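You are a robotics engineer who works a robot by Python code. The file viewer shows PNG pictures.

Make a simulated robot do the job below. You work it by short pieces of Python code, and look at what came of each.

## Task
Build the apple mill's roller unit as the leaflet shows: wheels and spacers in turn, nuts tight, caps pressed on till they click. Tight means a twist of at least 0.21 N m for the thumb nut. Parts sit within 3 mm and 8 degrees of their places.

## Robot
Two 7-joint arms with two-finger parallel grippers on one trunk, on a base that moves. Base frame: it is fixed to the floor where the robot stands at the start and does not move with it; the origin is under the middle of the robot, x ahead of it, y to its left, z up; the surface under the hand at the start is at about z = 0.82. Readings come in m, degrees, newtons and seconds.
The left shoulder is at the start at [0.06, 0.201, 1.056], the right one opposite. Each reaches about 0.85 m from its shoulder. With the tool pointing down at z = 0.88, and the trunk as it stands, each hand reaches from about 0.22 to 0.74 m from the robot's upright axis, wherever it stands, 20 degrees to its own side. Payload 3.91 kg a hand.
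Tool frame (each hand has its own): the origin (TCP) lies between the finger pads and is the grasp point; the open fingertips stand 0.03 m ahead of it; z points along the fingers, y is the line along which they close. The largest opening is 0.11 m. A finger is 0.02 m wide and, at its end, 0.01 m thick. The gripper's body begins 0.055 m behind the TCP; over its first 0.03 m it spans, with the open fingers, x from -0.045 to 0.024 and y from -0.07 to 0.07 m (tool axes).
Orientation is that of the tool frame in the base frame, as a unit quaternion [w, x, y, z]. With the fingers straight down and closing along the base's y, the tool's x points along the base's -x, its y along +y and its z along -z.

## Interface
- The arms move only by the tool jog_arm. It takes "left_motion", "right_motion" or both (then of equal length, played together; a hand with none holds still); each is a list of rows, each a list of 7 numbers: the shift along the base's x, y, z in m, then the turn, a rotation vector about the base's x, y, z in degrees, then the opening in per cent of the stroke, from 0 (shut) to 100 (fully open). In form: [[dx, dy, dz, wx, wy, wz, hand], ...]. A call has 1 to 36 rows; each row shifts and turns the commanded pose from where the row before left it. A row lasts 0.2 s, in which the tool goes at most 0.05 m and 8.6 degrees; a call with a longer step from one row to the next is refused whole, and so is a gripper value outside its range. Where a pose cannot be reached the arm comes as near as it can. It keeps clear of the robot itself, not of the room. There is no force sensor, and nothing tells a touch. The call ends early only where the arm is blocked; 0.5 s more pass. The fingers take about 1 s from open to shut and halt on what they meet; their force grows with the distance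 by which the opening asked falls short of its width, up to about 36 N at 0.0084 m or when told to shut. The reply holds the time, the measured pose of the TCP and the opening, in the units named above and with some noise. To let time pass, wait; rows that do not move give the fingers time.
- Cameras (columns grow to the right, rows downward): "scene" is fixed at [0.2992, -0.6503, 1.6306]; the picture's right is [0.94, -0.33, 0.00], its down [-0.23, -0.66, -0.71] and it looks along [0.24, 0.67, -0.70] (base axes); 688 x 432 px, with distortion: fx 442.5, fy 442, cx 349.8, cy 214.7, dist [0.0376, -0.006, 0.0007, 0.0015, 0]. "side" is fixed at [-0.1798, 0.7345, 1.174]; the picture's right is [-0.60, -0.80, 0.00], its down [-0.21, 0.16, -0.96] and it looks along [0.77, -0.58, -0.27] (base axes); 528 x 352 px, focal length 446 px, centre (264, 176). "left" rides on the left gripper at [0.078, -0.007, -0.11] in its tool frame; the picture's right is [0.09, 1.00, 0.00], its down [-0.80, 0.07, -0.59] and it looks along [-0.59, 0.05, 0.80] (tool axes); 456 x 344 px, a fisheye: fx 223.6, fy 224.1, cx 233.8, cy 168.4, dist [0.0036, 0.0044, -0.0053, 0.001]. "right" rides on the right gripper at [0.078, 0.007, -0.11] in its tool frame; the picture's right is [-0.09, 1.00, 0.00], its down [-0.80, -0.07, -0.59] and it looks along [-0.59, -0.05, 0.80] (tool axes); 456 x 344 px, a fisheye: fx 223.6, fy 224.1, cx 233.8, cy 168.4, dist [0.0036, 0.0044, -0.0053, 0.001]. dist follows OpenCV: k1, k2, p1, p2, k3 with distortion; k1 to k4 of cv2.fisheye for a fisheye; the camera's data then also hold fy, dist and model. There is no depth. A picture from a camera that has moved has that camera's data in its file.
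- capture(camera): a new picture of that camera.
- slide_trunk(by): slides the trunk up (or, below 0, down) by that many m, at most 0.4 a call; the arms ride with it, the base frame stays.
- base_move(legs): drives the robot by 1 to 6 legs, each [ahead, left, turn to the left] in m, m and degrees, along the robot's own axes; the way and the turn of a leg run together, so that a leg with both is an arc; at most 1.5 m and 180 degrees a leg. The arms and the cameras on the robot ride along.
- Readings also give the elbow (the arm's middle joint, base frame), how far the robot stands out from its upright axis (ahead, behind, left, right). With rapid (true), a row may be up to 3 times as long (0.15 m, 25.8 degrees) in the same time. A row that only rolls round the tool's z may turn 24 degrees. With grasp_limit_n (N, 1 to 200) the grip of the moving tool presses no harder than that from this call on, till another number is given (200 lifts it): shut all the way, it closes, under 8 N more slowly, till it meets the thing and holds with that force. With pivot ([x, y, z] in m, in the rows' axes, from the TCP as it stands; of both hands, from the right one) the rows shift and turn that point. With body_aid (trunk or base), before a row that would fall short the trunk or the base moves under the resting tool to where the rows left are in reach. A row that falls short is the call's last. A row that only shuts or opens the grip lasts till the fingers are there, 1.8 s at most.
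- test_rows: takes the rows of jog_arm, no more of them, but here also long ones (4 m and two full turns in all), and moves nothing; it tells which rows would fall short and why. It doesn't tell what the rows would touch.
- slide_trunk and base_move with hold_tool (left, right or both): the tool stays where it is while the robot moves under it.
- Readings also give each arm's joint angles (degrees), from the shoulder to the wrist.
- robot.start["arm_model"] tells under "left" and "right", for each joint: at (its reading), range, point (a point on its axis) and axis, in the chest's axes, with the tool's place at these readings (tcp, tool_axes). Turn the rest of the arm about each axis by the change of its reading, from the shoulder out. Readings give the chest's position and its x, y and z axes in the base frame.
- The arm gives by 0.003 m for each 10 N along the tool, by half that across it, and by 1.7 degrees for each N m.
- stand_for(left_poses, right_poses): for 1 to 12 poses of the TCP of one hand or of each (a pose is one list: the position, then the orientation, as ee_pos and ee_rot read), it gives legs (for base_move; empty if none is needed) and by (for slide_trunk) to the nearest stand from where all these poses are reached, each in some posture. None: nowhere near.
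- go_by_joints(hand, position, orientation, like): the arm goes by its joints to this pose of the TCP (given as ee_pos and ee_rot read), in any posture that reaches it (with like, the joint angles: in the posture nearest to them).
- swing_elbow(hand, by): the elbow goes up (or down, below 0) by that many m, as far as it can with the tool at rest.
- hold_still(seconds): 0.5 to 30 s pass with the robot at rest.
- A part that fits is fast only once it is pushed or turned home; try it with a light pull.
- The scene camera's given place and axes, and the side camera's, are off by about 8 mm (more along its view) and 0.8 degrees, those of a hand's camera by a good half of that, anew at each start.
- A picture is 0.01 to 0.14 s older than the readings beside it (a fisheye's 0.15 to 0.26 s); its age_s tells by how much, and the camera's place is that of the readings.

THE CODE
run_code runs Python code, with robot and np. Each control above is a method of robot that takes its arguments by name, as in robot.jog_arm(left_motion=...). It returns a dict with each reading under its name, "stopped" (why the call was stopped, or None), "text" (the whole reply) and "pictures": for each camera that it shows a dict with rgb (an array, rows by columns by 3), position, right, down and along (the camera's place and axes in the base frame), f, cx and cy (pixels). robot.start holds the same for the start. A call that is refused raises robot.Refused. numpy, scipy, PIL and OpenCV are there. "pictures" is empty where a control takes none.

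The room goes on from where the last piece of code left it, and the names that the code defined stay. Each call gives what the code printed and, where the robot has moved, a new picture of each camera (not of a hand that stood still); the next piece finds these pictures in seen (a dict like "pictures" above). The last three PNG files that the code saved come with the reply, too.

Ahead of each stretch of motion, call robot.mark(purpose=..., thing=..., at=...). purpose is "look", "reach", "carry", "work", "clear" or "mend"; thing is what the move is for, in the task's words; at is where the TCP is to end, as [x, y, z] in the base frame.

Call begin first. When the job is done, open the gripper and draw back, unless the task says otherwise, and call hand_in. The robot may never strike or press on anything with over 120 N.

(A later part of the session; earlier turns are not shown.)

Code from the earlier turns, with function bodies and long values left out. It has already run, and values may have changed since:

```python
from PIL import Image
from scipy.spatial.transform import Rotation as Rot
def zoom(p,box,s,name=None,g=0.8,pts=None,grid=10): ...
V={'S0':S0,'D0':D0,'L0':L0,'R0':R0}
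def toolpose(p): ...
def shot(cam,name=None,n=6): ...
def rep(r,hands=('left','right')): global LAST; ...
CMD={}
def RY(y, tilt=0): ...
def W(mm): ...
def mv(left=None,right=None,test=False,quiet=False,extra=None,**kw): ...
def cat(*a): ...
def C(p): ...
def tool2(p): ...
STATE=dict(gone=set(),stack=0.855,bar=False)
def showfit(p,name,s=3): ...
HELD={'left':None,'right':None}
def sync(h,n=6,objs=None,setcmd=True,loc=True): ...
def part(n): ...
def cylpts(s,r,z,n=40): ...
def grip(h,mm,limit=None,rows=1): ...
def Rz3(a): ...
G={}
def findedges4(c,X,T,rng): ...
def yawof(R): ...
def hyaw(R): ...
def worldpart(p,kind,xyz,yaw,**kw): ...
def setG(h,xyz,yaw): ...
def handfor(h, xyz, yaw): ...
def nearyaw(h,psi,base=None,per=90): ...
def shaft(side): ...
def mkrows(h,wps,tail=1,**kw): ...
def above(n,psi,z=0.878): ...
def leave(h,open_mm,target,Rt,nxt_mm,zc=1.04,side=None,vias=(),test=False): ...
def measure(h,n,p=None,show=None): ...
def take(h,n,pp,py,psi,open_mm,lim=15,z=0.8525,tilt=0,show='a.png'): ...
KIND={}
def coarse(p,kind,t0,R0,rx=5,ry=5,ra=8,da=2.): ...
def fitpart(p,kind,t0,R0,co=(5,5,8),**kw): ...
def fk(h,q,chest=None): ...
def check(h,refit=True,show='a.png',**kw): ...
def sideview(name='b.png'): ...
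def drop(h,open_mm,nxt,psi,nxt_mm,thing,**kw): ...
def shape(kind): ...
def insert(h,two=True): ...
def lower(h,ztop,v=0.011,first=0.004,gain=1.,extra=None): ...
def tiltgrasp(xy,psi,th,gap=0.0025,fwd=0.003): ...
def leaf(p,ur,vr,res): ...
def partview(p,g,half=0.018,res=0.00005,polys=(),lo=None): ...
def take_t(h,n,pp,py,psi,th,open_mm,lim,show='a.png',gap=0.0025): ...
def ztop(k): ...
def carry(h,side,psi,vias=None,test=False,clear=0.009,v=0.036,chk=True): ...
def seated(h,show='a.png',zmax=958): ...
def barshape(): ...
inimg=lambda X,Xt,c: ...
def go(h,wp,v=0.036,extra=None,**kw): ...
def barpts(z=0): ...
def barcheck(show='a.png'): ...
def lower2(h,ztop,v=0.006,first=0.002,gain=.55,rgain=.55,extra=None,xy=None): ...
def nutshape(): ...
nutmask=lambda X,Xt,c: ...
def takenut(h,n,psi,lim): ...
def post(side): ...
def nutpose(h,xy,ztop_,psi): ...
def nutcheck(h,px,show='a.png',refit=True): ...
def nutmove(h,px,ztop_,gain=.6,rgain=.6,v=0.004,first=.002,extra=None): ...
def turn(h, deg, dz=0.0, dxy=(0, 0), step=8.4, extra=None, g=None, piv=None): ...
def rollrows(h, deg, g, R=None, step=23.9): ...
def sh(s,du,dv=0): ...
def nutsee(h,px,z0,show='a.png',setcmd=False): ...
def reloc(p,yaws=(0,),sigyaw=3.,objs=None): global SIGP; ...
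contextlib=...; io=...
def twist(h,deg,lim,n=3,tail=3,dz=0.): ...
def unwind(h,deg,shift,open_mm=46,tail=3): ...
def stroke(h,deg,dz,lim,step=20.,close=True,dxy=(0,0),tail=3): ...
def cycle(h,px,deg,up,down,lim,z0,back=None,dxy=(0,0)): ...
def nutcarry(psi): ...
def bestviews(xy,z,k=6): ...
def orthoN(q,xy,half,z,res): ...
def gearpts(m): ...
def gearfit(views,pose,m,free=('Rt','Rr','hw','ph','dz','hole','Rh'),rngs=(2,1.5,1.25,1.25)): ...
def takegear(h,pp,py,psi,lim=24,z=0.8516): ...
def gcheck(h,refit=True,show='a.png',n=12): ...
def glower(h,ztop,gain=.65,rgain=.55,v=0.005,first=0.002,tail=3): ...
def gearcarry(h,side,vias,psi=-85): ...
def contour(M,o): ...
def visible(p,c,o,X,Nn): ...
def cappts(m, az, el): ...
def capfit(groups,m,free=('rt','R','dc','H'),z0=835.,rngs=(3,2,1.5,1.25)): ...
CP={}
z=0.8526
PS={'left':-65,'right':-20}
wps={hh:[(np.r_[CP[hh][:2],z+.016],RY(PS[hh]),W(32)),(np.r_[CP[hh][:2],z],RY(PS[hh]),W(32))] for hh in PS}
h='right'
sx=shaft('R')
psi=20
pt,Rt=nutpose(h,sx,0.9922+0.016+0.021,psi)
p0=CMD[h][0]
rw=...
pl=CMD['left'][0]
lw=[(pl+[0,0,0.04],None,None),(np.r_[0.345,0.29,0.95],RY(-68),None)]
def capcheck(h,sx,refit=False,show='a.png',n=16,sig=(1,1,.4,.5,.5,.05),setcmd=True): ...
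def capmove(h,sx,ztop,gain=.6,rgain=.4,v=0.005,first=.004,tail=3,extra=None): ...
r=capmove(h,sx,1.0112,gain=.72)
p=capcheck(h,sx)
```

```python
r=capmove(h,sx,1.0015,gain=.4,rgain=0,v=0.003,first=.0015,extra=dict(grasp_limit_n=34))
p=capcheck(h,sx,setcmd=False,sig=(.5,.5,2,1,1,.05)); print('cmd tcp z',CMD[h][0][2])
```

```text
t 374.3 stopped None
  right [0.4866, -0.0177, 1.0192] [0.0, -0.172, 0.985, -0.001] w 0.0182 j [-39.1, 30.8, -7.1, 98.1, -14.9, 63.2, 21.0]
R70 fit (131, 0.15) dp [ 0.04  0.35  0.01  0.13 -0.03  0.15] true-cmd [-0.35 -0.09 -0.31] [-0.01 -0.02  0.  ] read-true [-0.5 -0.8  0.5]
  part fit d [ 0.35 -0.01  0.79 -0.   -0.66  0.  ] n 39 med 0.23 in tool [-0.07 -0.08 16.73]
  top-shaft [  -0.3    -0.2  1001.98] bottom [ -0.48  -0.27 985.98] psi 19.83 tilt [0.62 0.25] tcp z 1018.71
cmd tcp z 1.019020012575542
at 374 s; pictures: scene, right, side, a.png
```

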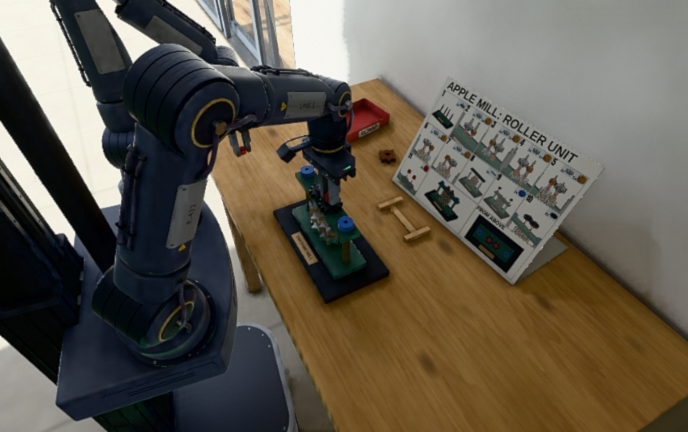

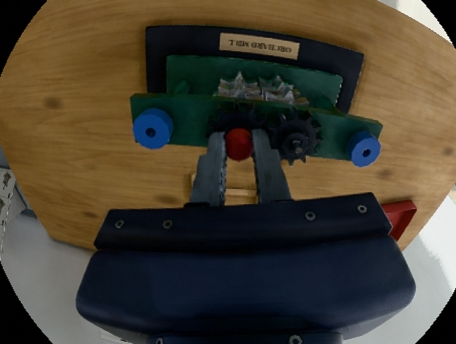

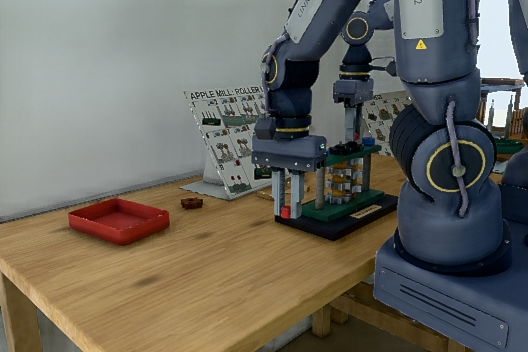

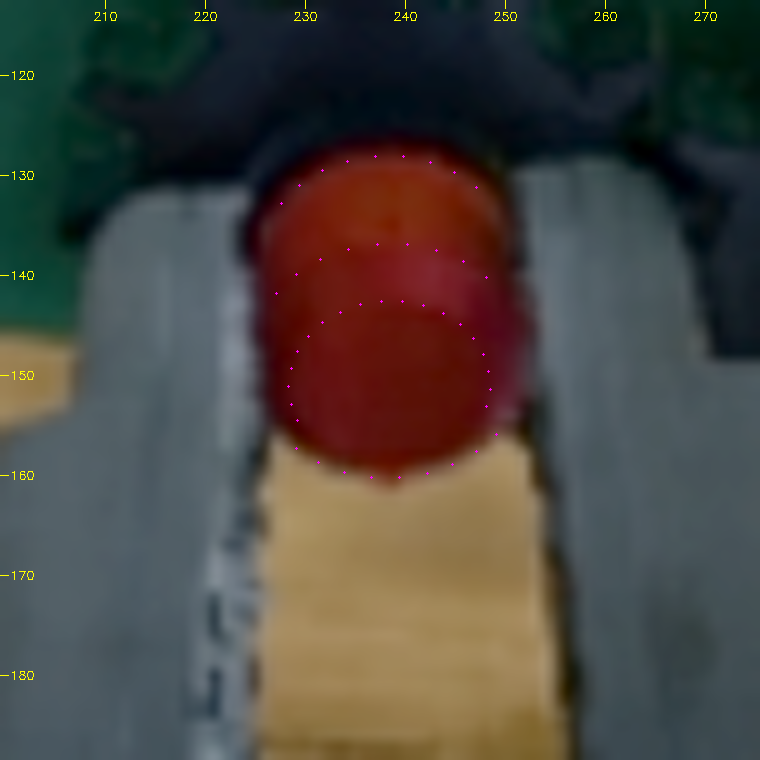

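```python
def push(h,dz,n=3,tail=3,extra=None,dxy=(0,0)):
    r=robot.jog_arm(**{h+'_motion':[[dxy[0]/n,dxy[1]/n,dz/n,0,0,0,CMD[h][2]]]*n+[[0,0,0,0,0,0,CMD[h][2]]]*tail},**(extra or {})); CMD[h][0]=CMD[h][0]+[dxy[0],dxy[1],dz]; rep(r,(h,)); return r
def capz(h,sx,show='a.png'):
    p=sync(h,n=16,setcmd=False);t,R=tool2(p)
    with contextlib.redirect_stdout(io.StringIO()): g=fitpart(p,'C',*G[h],co=None,rngs=(3,2,1.5,1.25),sig=(.15,.3,3,.2,.2,.05),show=show,half=.022)
    print('  in hand',(g[0]*1e3).round(2),'cap top',((t+R@g[0]-np.r_[sx,0])*1e3).round(2),'tcp z %.2f cmd %.2f'%(t[2]*1e3,CMD[h][0][2]*1e3)); return p
robot.mark(purpose='work',thing='cap on the right shaft (press till it clicks)',at=[float(sx[0]),float(sx[1]),1.015])
p=capz(h,sx)
r=push(h,-0.006); p=capz(h,sx)
```

```text
R71 fit (131, 0.14) dp [ 0.04  0.36  0.02  0.13 -0.03  0.14] true-cmd [-0.36 -0.08 -0.3 ] [-0.02 -0.02  0.  ] read-true [-0.5 -0.8  0.5]
  in hand [-0.38 -0.14 17.37] cap top [   0.     -0.15 1001.35] tcp z 1018.72 cmd 1019.02
t 375.6 stopped None
  right [0.4871, -0.0165, 1.0157] [-0.001, -0.172, 0.985, -0.001] w 0.0182 j [-38.9, 31.1, -7.1, 98.1, -14.9, 62.8, 20.9]
R72 fit (130, 0.13) dp [-0.71  0.47 -0.33  0.09 -0.05 -0.05] true-cmd [0.01 0.03 3.2 ] [0.02 0.02 0.01] read-true [-0.3  0.2 -0.5]
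  in hand [-0.38 -0.1  17.57] cap top [  0.35   0.01 998.65] tcp z 1016.22 cmd 1013.02
at 376 s; pictures: scene, side, a.png
```

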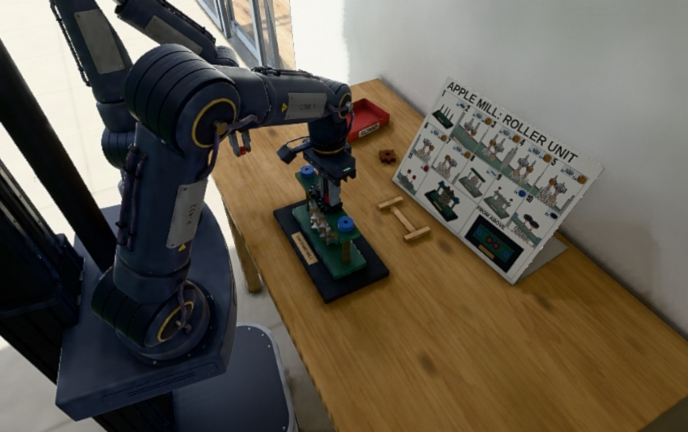

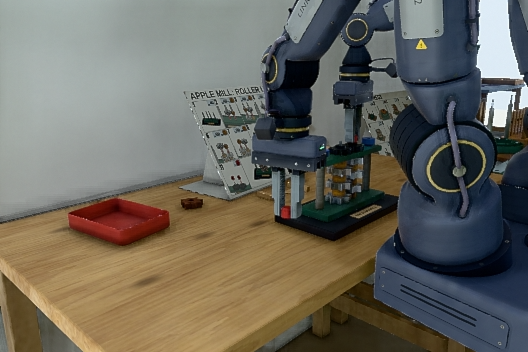

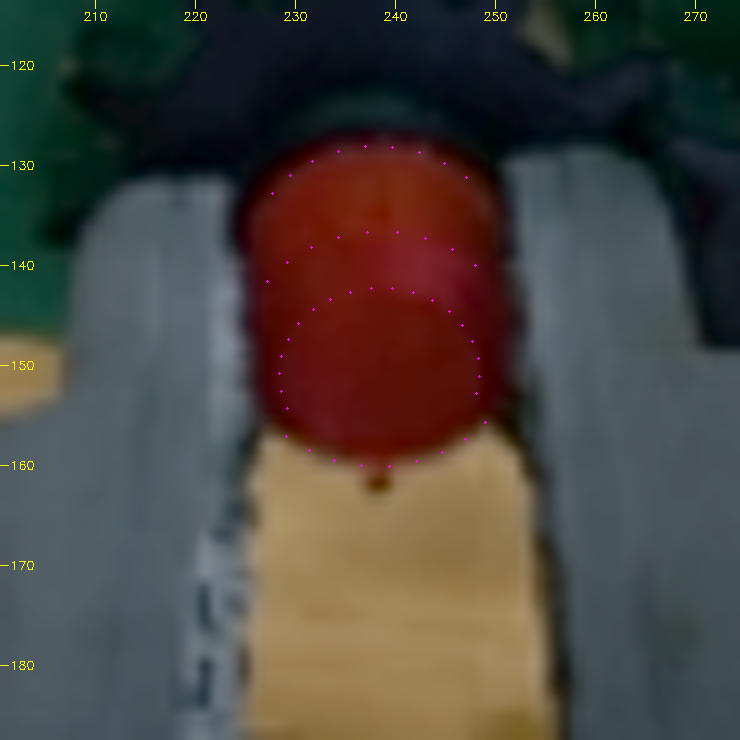

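```python
r=push(h,-0.006); p=capz(h,sx)
```

```text
t 376.9 stopped None
  right [0.487, -0.0171, 1.0161] [0.0, -0.172, 0.985, 0.0] w 0.0182 j [-38.9, 31.2, -7.1, 98.3, -15.0, 62.5, 20.9]
R73 fit (128, 0.13) dp [-0.09 -0.03 -0.14  0.11  0.07 -0.03] true-cmd [ 0.28 -0.24  8.08] [ 0.1  -0.13 -0.04] read-true [-0.7 -0.1  1. ]
  in hand [-0.39 -0.06 17.58] cap top [  0.66  -0.2  997.52] tcp z 1015.10 cmd 1007.02
at 377 s; pictures: scene, side, a.png
```

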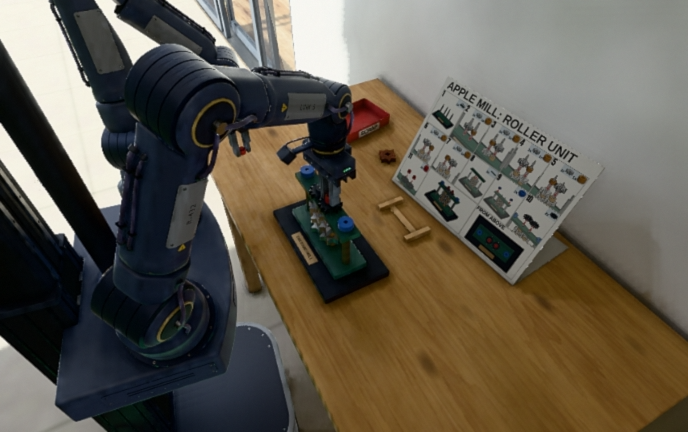

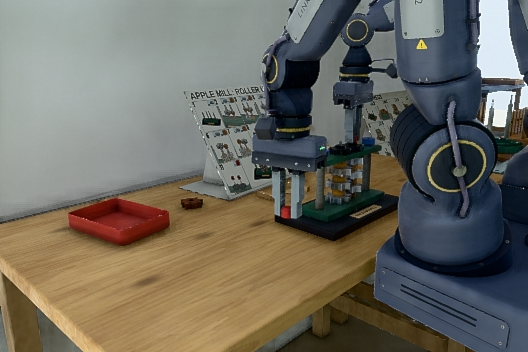

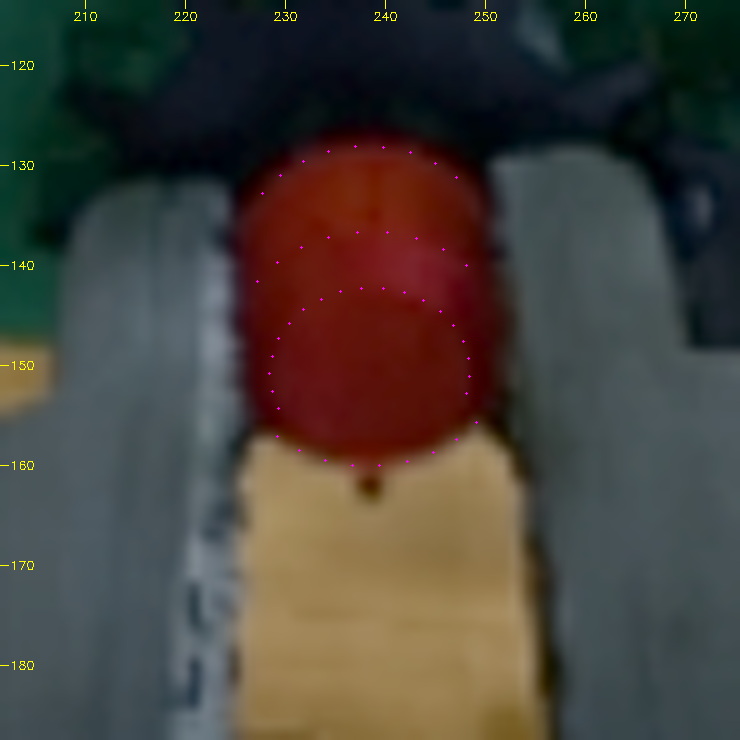

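```python
robot.mark(purpose='work',thing='cap on the right shaft (light pull to check it)',at=[float(sx[0]),float(sx[1]),1.02])
r=push(h,0.0085,n=2,tail=2); p=capz(h,sx)
r=robot.jog_arm(right_motion=[[0]*7]*3,grasp_limit_n=3); rep(r,(h,))
```

```text
t 377.8 stopped None
  right [0.487, -0.0171, 1.0161] [0.0, -0.171, 0.985, -0.001] w 0.0182 j [-39.0, 31.1, -7.1, 98.4, -15.0, 62.5, 21.1]
R74 fit (130, 0.13) dp [-0.15  0.   -0.15  0.14  0.06 -0.02] true-cmd [ 0.24 -0.23 -0.4 ] [ 0.08 -0.1  -0.06] read-true [-0.7 -0.1  1. ]
  in hand [-0.39 -0.19 17.54] cap top [  0.66  -0.31 997.58] tcp z 1015.12 cmd 1015.52
t 379.0 stopped None
  right [0.4869, -0.0171, 1.0162] [0.0, -0.173, 0.985, -0.001] w 0.0194 j [-39.0, 31.0, -7.1, 98.5, -15.1, 62.5, 20.9]
at 379 s; pictures: scene, side, a.png
```

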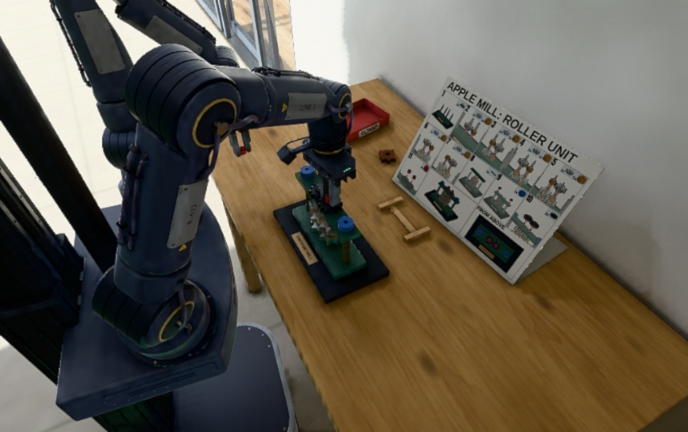

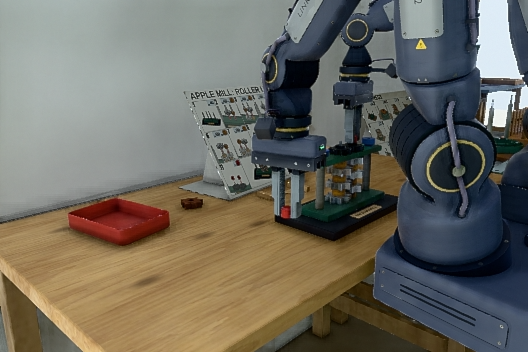

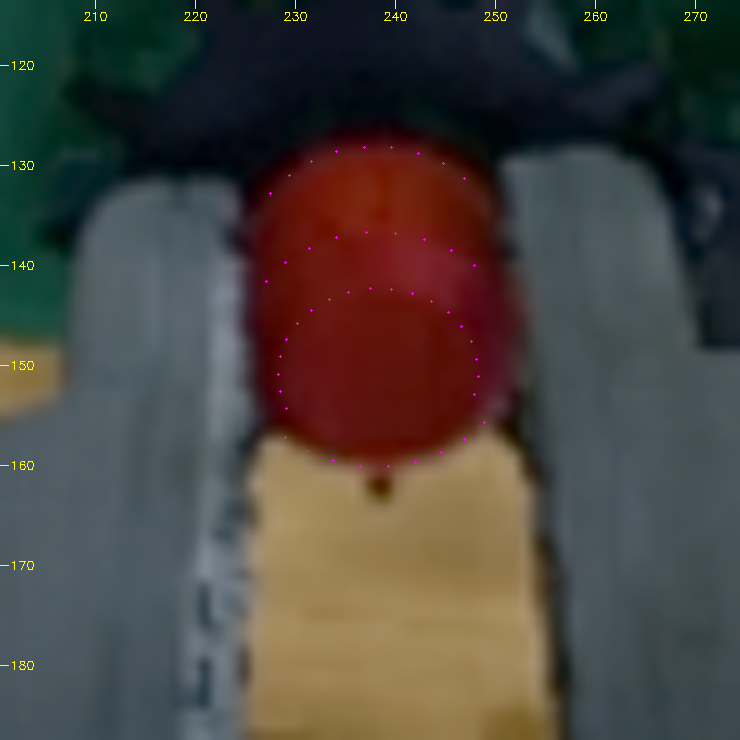

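```python
r=push(h,0.004,n=2,tail=3); p=capz(h,sx)
```

```text
t 380.4 stopped None
  right [0.4845, -0.0174, 1.0183] [-0.002, -0.172, 0.985, -0.003] w 0.0199 j [-39.1, 30.8, -7.0, 98.2, -15.0, 63.4, 21.0]
R75 fit (127, 0.13) dp [-1.07  1.07 -0.83  0.22 -0.04 -0.01] true-cmd [-1.07 -0.43 -1.74] [-0.21  0.05  0.06] read-true [-1.9 -0.2  0.5]
  in hand [-0.42 -0.07 17.6 ] cap top [  -0.72   -0.47 1000.19] tcp z 1017.78 cmd 1019.52
at 380 s; pictures: scene, right, side, a.png
```

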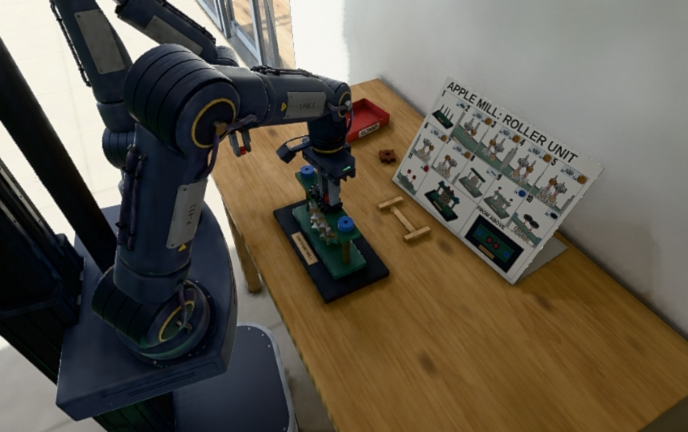

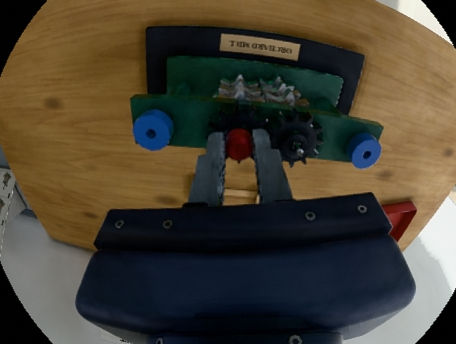

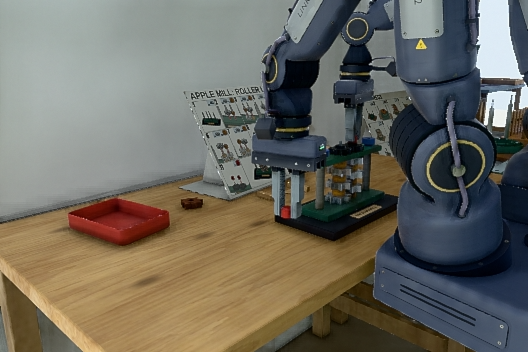

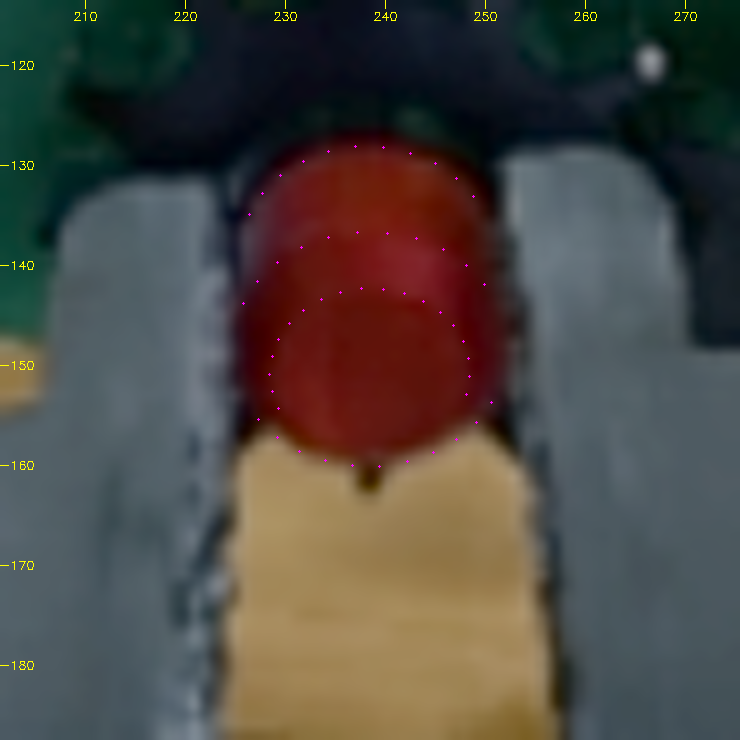

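```python
Da=shot('side','D7',n=24); Sa=shot('scene','S7',n=24)
r=push(h,0.004,n=2,tail=3,dxy=(0.0005,0.0002)); p=capz(h,sx)
Db=shot('side','D8',n=24); Sb=shot('scene','S8',n=24)
Image.fromarray(np.vstack([np.hstack([zoom(q,(332,120,372,155),14,g=.6) for q in (Da,Db)]),np.hstack([zoom(q,(310,178,350,213),14,g=.6) for q in (Sa,Sb)])])).save('b.png')
```

```text
t 381.4 stopped None
  right [0.487, -0.0165, 1.0229] [-0.001, -0.172, 0.985, -0.002] w 0.0198 j [-39.2, 30.6, -7.0, 97.5, -14.9, 64.2, 20.9]
R76 fit (132, 0.14) dp [-0.75  0.17 -1.4   0.13  0.01  0.02] true-cmd [-0.95 -0.4  -0.57] [-0.16  0.03  0.15] read-true [ 0.   0.5 -0.1]
  in hand [-0.42 -0.04 19.93] cap top [  -0.11   -0.21 1003.02] tcp z 1022.95 cmd 1023.52
at 381 s; pictures: scene, right, side, a.png, b.png
```

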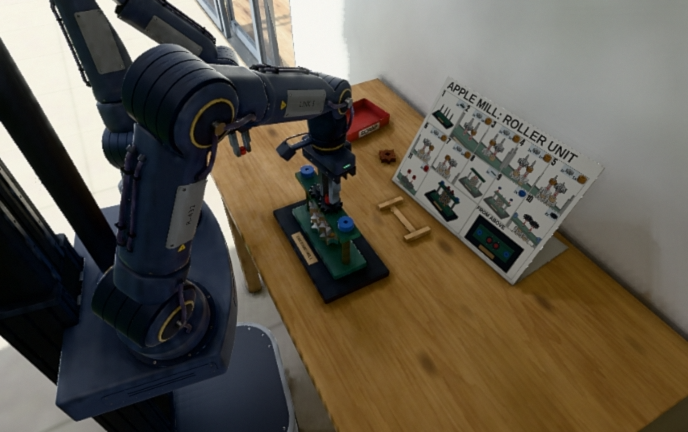

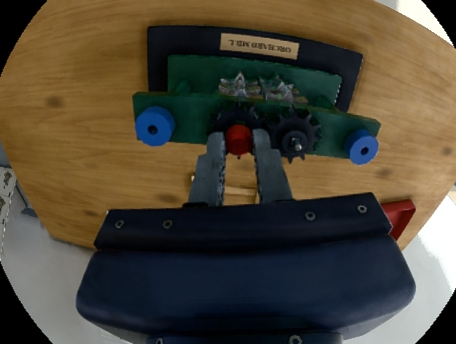

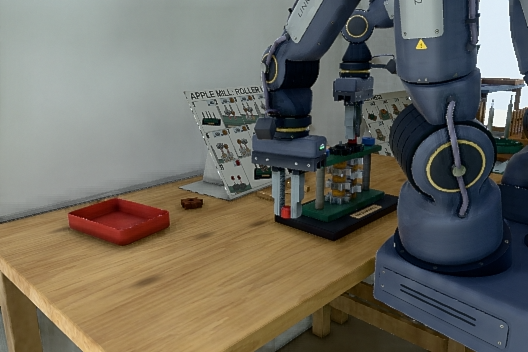

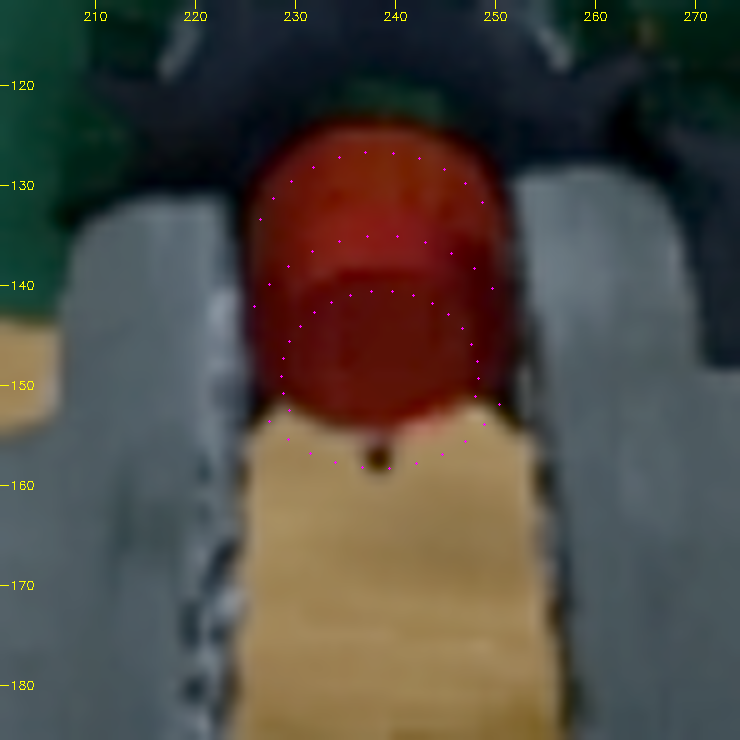

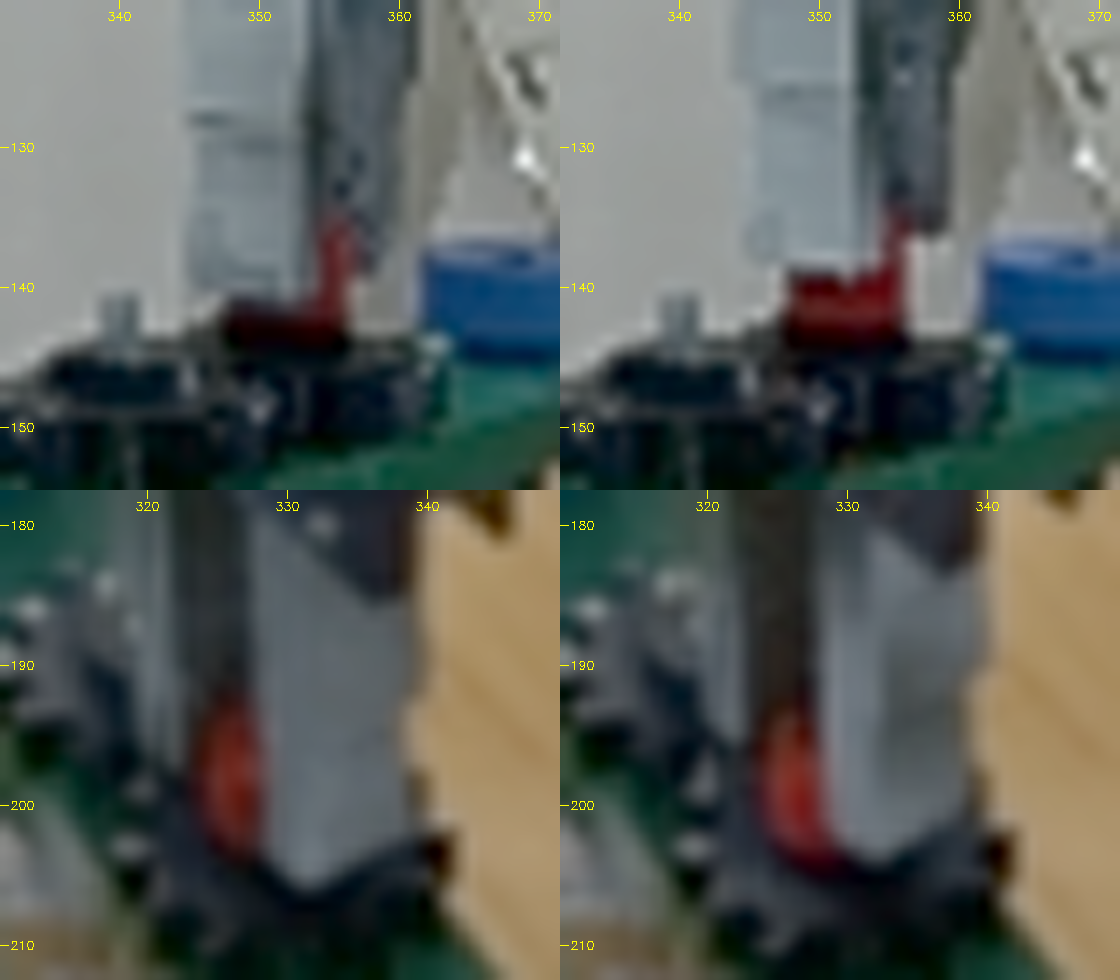

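```python
robot.mark(purpose='clear',thing='cap on the right shaft',at=[0.47,-0.31,1.06])
r=robot.jog_arm(right_motion=[[0,0,0,0,0,0,W(30)]],grasp_limit_n=24); CMD['right'][2]=W(30); HELD['right']=None
p0=CMD['right'][0]
rw=[(np.r_[p0[:2],1.045],None,None),(np.r_[p0[:2]+[0.002,-0.03],1.062],RY(18),None),(np.r_[0.47,-0.31,1.06],RY(0),W(60))]
h='left'; sx=shaft('L'); psi=-5
pl=sync('left',n=12,loc=False); g=fitpart(pl,'C',*G[h],co=None,rngs=(2.5,1.5,1.25),sig=(1,1,.4,.5,.5,.05))
pt,Rt=nutpose(h,sx,0.9922+0.016+0.021,psi)
lw=[(np.r_[0.385,0.215,1.03],RY(-48),None),(np.r_[0.44,0.105,1.058],RY(-20),None),(pt+[-0.006,0.011,0.008],Rt,None),(pt,Rt,None)]
robot.mark(purpose='carry',thing='cap onto the left shaft',at=[float(pt[0]),float(pt[1]),1.014])
r=mv(right=rw,left=lw,v=0.03,tail=3)
STATE['gone']|={'stR'}
p=capcheck(h,sx); showfit(p,'b.png')
```

```text
L70 fit None dp [0. 0. 0. 0. 0. 0.] true-cmd [ 2.31 -1.71  0.17] [-0.12 -0.2   0.35] read-true [-0.3 -0.8 -0.5]
  part fit d [ 0.11 -0.06  0.   -0.2   0.21 -0.  ] n 43 med 0.22 in tool [ 1.4  -0.11 15.73]
t 386.3 stopped None
  left [0.4784, 0.0266, 1.044] [-0.003, 0.045, 0.999, 0.001] w 0.0189 j [-0.3, 34.7, 47.5, 97.9, -39.6, 77.9, 56.3]
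  right [0.4685, -0.3093, 1.0598] [-0.001, -0.001, 1.0, 0.003] w 0.0594 j [-15.7, 6.1, -22.7, 103.4, -18.5, 69.7, -0.5]
L71 fit (121, 0.13) dp [ 0.2  -1.73 -0.6  -0.01 -0.08  0.03] true-cmd [-2.5  -1.65 -0.71] [ 0.13  0.19 -0.03] read-true [-0.6 -0.2 -0.2]
  part fit d [ 0.25  0.04  0.06 -0.07 -0.29  0.  ] n 43 med 0.24 in tool [ 1.53 -0.21 15.67]
  top-shaft [  -2.81   -1.63 1028.56] bottom [  -2.94   -1.57 1012.56] psi -5.03 tilt [ 0.47 -0.23] tcp z 1044.22
at 386 s; pictures: scene, right, left, side, a.png, b.png
```

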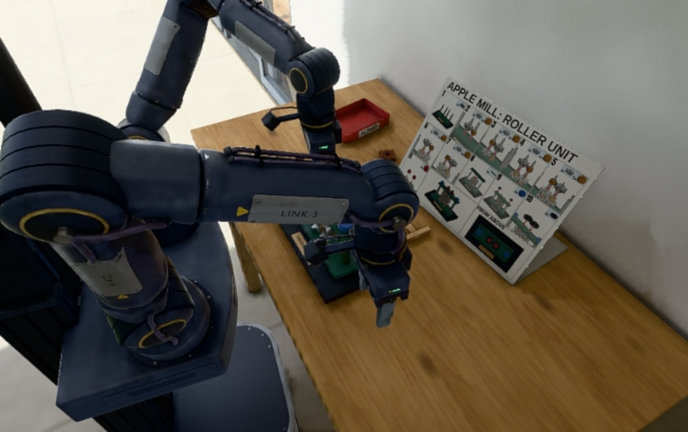

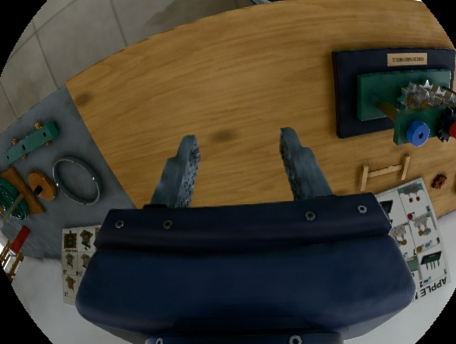

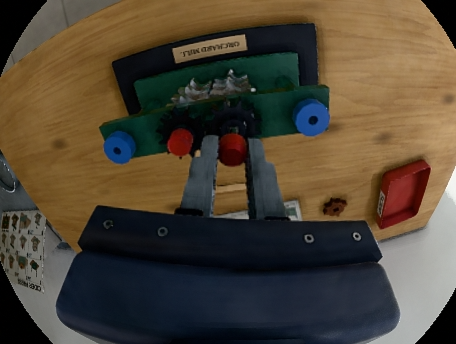

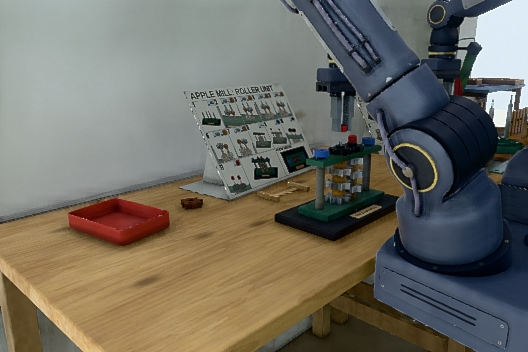

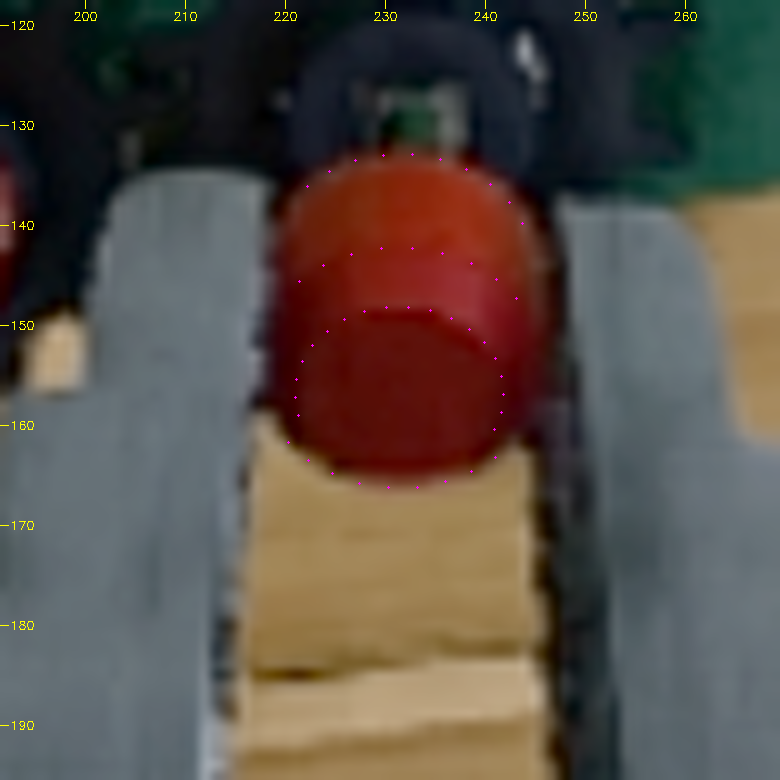

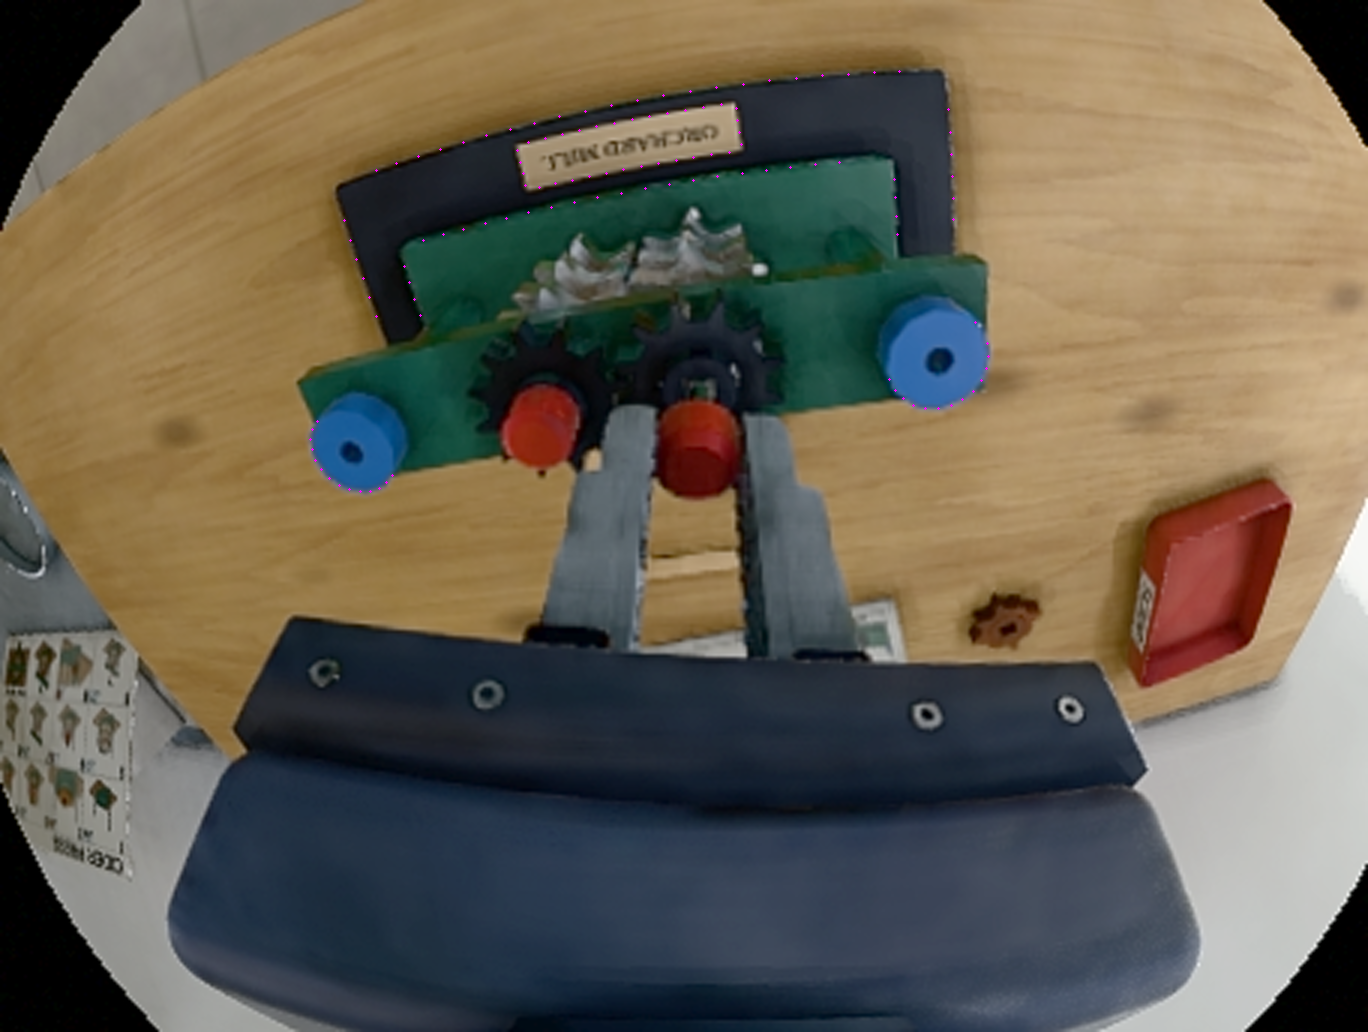

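```python
G[h]=(np.array([0.00125,-0.00015,0.01605]),G[h][1])
r=capmove(h,sx,1.0112,gain=.72)
p=capcheck(h,sx)
```

```text
t 388.2 stopped None
  left [0.4819, 0.0293, 1.0279] [-0.003, 0.045, 0.999, 0.001] w 0.0189 j [0.8, 36.5, 47.7, 99.1, -41.7, 76.1, 57.2]
L72 fit (122, 0.13) dp [ 0.4   0.71 -0.73  0.06 -0.11 -0.02] true-cmd [1.93 0.84 0.59] [ 0.03  0.09 -0.09] read-true [-0.8  0.5  0.1]
  part fit d [ 0.19  0.07  0.08 -0.06 -0.39  0.  ] n 43 med 0.27 in tool [ 1.44 -0.22 15.97]
  top-shaft [   1.      0.36 1011.87] bottom [  0.84   0.42 995.87] psi -5.12 tilt [ 0.58 -0.21] tcp z 1027.84
at 388 s; pictures: scene, left, side, a.png
```

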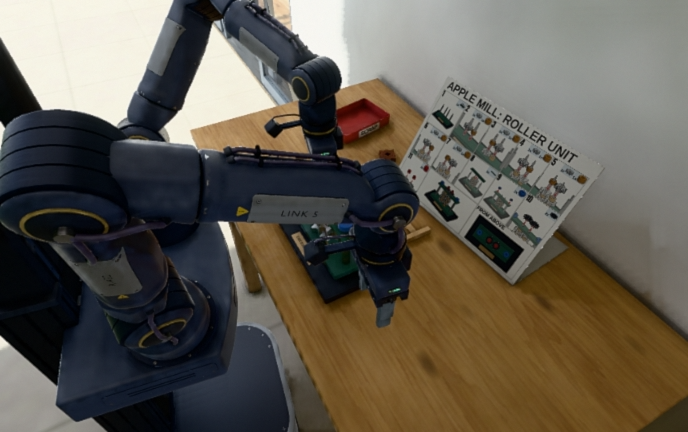

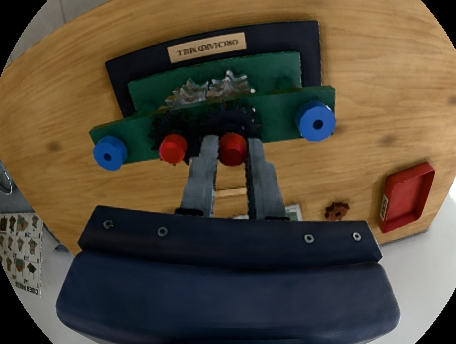

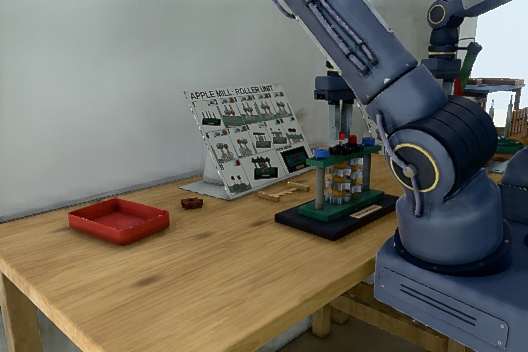

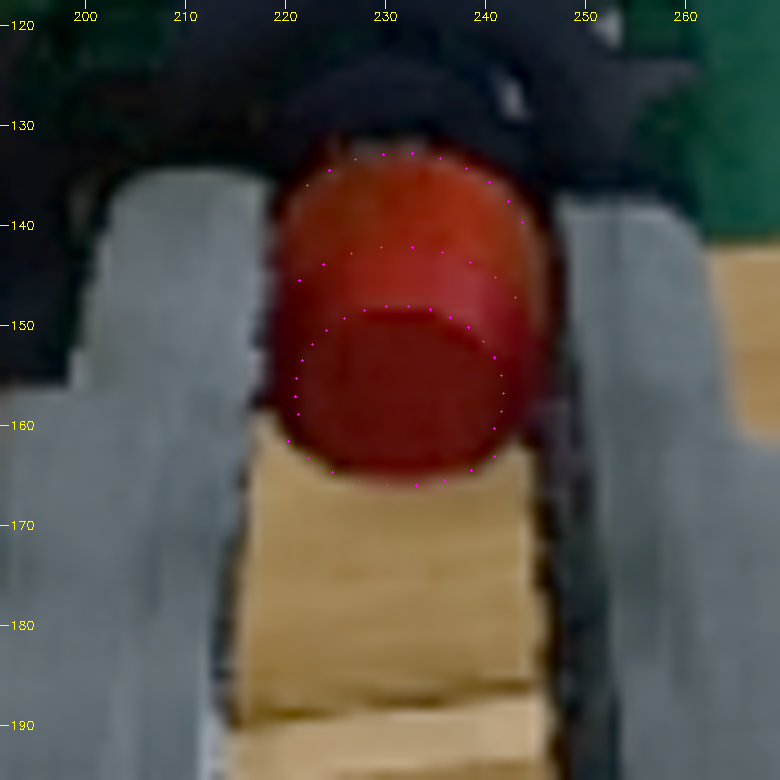

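```python
r=capmove(h,sx,1.002,gain=.5,rgain=0,v=0.003,first=.0015,extra=dict(grasp_limit_n=34))
p=capz(h,sx)
```

```text
t 389.9 stopped None
  left [0.4825, 0.0295, 1.0182] [-0.004, 0.045, 0.999, 0.0] w 0.0189 j [1.0, 37.2, 47.0, 100.2, -42.3, 74.5, 57.7]
L73 fit (122, 0.13) dp [ 0.01 -1.35 -2.08 -0.03 -0.14 -0.  ] true-cmd [-0.34  0.03 -0.74] [-0.03  0.1   0.  ] read-true [0.7 0.8 0.9]
  in hand [ 1.26 -0.13 16.13] cap top [   0.22    0.25 1001.19] tcp z 1017.31 cmd 1018.05
at 390 s; pictures: scene, left, side, a.png
```

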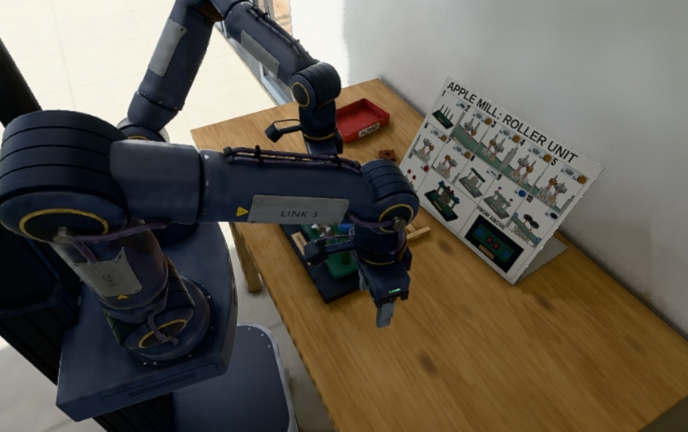

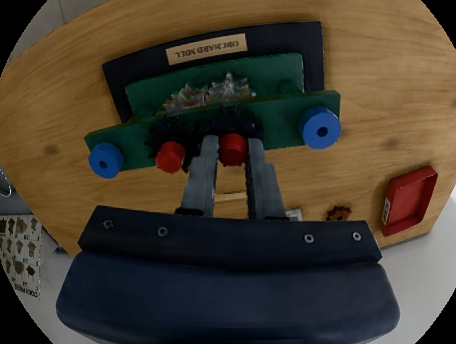

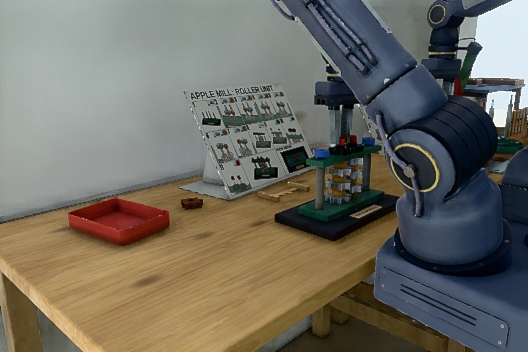

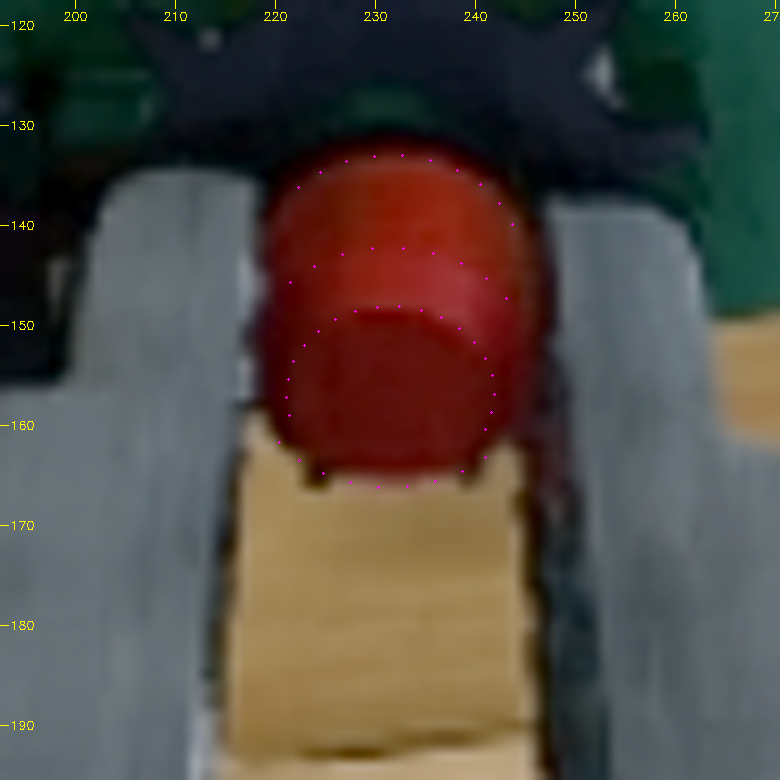

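```python
robot.mark(purpose='work',thing='cap on the left shaft (press till it clicks)',at=[float(sx[0]),float(sx[1]),1.014])
r=push(h,-0.0128,n=5); p=capz(h,sx)
```

```text
t 391.6 stopped None
  left [0.4804, 0.0289, 1.0159] [-0.003, 0.045, 0.999, -0.001] w 0.0188 j [0.9, 37.4, 46.7, 100.4, -42.6, 73.9, 57.7]
L74 fit (122, 0.13) dp [ 0.23 -1.45 -1.47  0.08 -0.09 -0.02] true-cmd [-0.8  -0.22  9.94] [-0.19 -0.12 -0.04] read-true [-0.9  0.5  0.7]
  in hand [ 1.27 -0.09 15.95] cap top [ -0.18  -0.01 999.24] tcp z 1015.19 cmd 1005.25
at 392 s; pictures: scene, side, a.png
```

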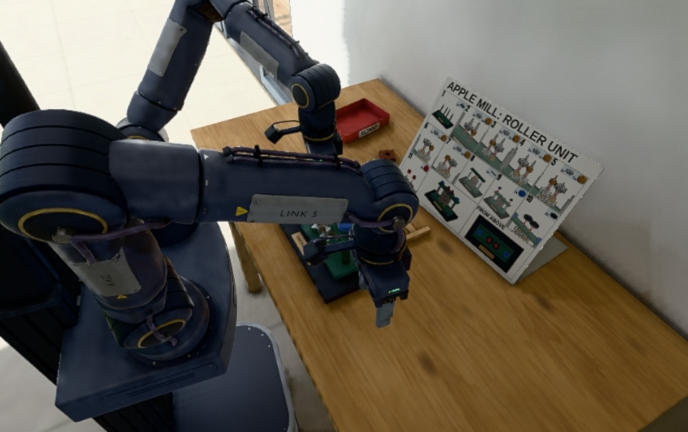

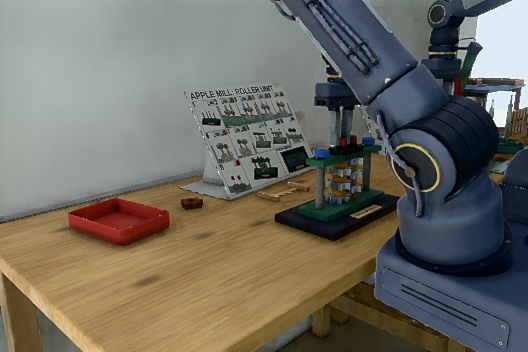

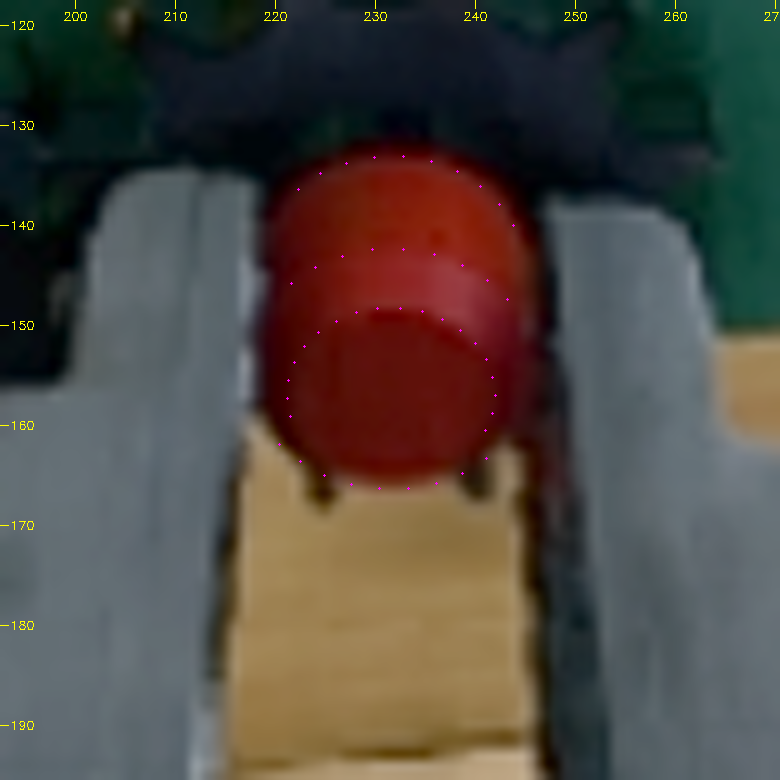

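```python
def capworld(q,side,z0=0.998,show=None):
    s_=shaft(side); d=C(q)['position'][:2]-s_; az=np.degrees(np.arctan2(d[1],d[0]))
    with contextlib.redirect_stdout(io.StringIO()):
        pp,_=worldpart(q,'C',np.r_[s_,z0],az,co=None,rngs=(3,2,1.5,1.25),sig=(.1,.1,3,.05,.05,.05),show=show,half=.02)
    return ((pp-np.r_[s_,0])*1e3).round(2)
for n in ('L71','L72','L73','L74'): print(n,'right cap',capworld(V[n],'R',show='a.png'))
print('left cap',capworld(V['L74'],'L'))
for n in ('R72','R73','R74','R75','R76'): print(n,'right cap',capworld(V[n],'R'))
D=shot('side','D9',n=32); zoom(D,(325,120,370,160),24,'b.png',g=.6)
```

```text
L71 right cap [ -0.05  -0.07 998.65]
L72 right cap [ -0.05  -0.07 998.88]
L73 right cap [ -0.03  -0.04 998.93]
L74 right cap [ -0.07  -0.09 999.1 ]
left cap [ -0.01  -0.   998.97]
R72 right cap [ -0.01  -0.02 999.26]
R73 right cap [  0.02  -0.1  998.55]
R74 right cap [  0.02  -0.08 998.53]
R75 right cap [  0.01  -0.1  998.81]
R76 right cap [  0.    -0.04 998.42]
at 392 s; pictures: a.png, b.png
```

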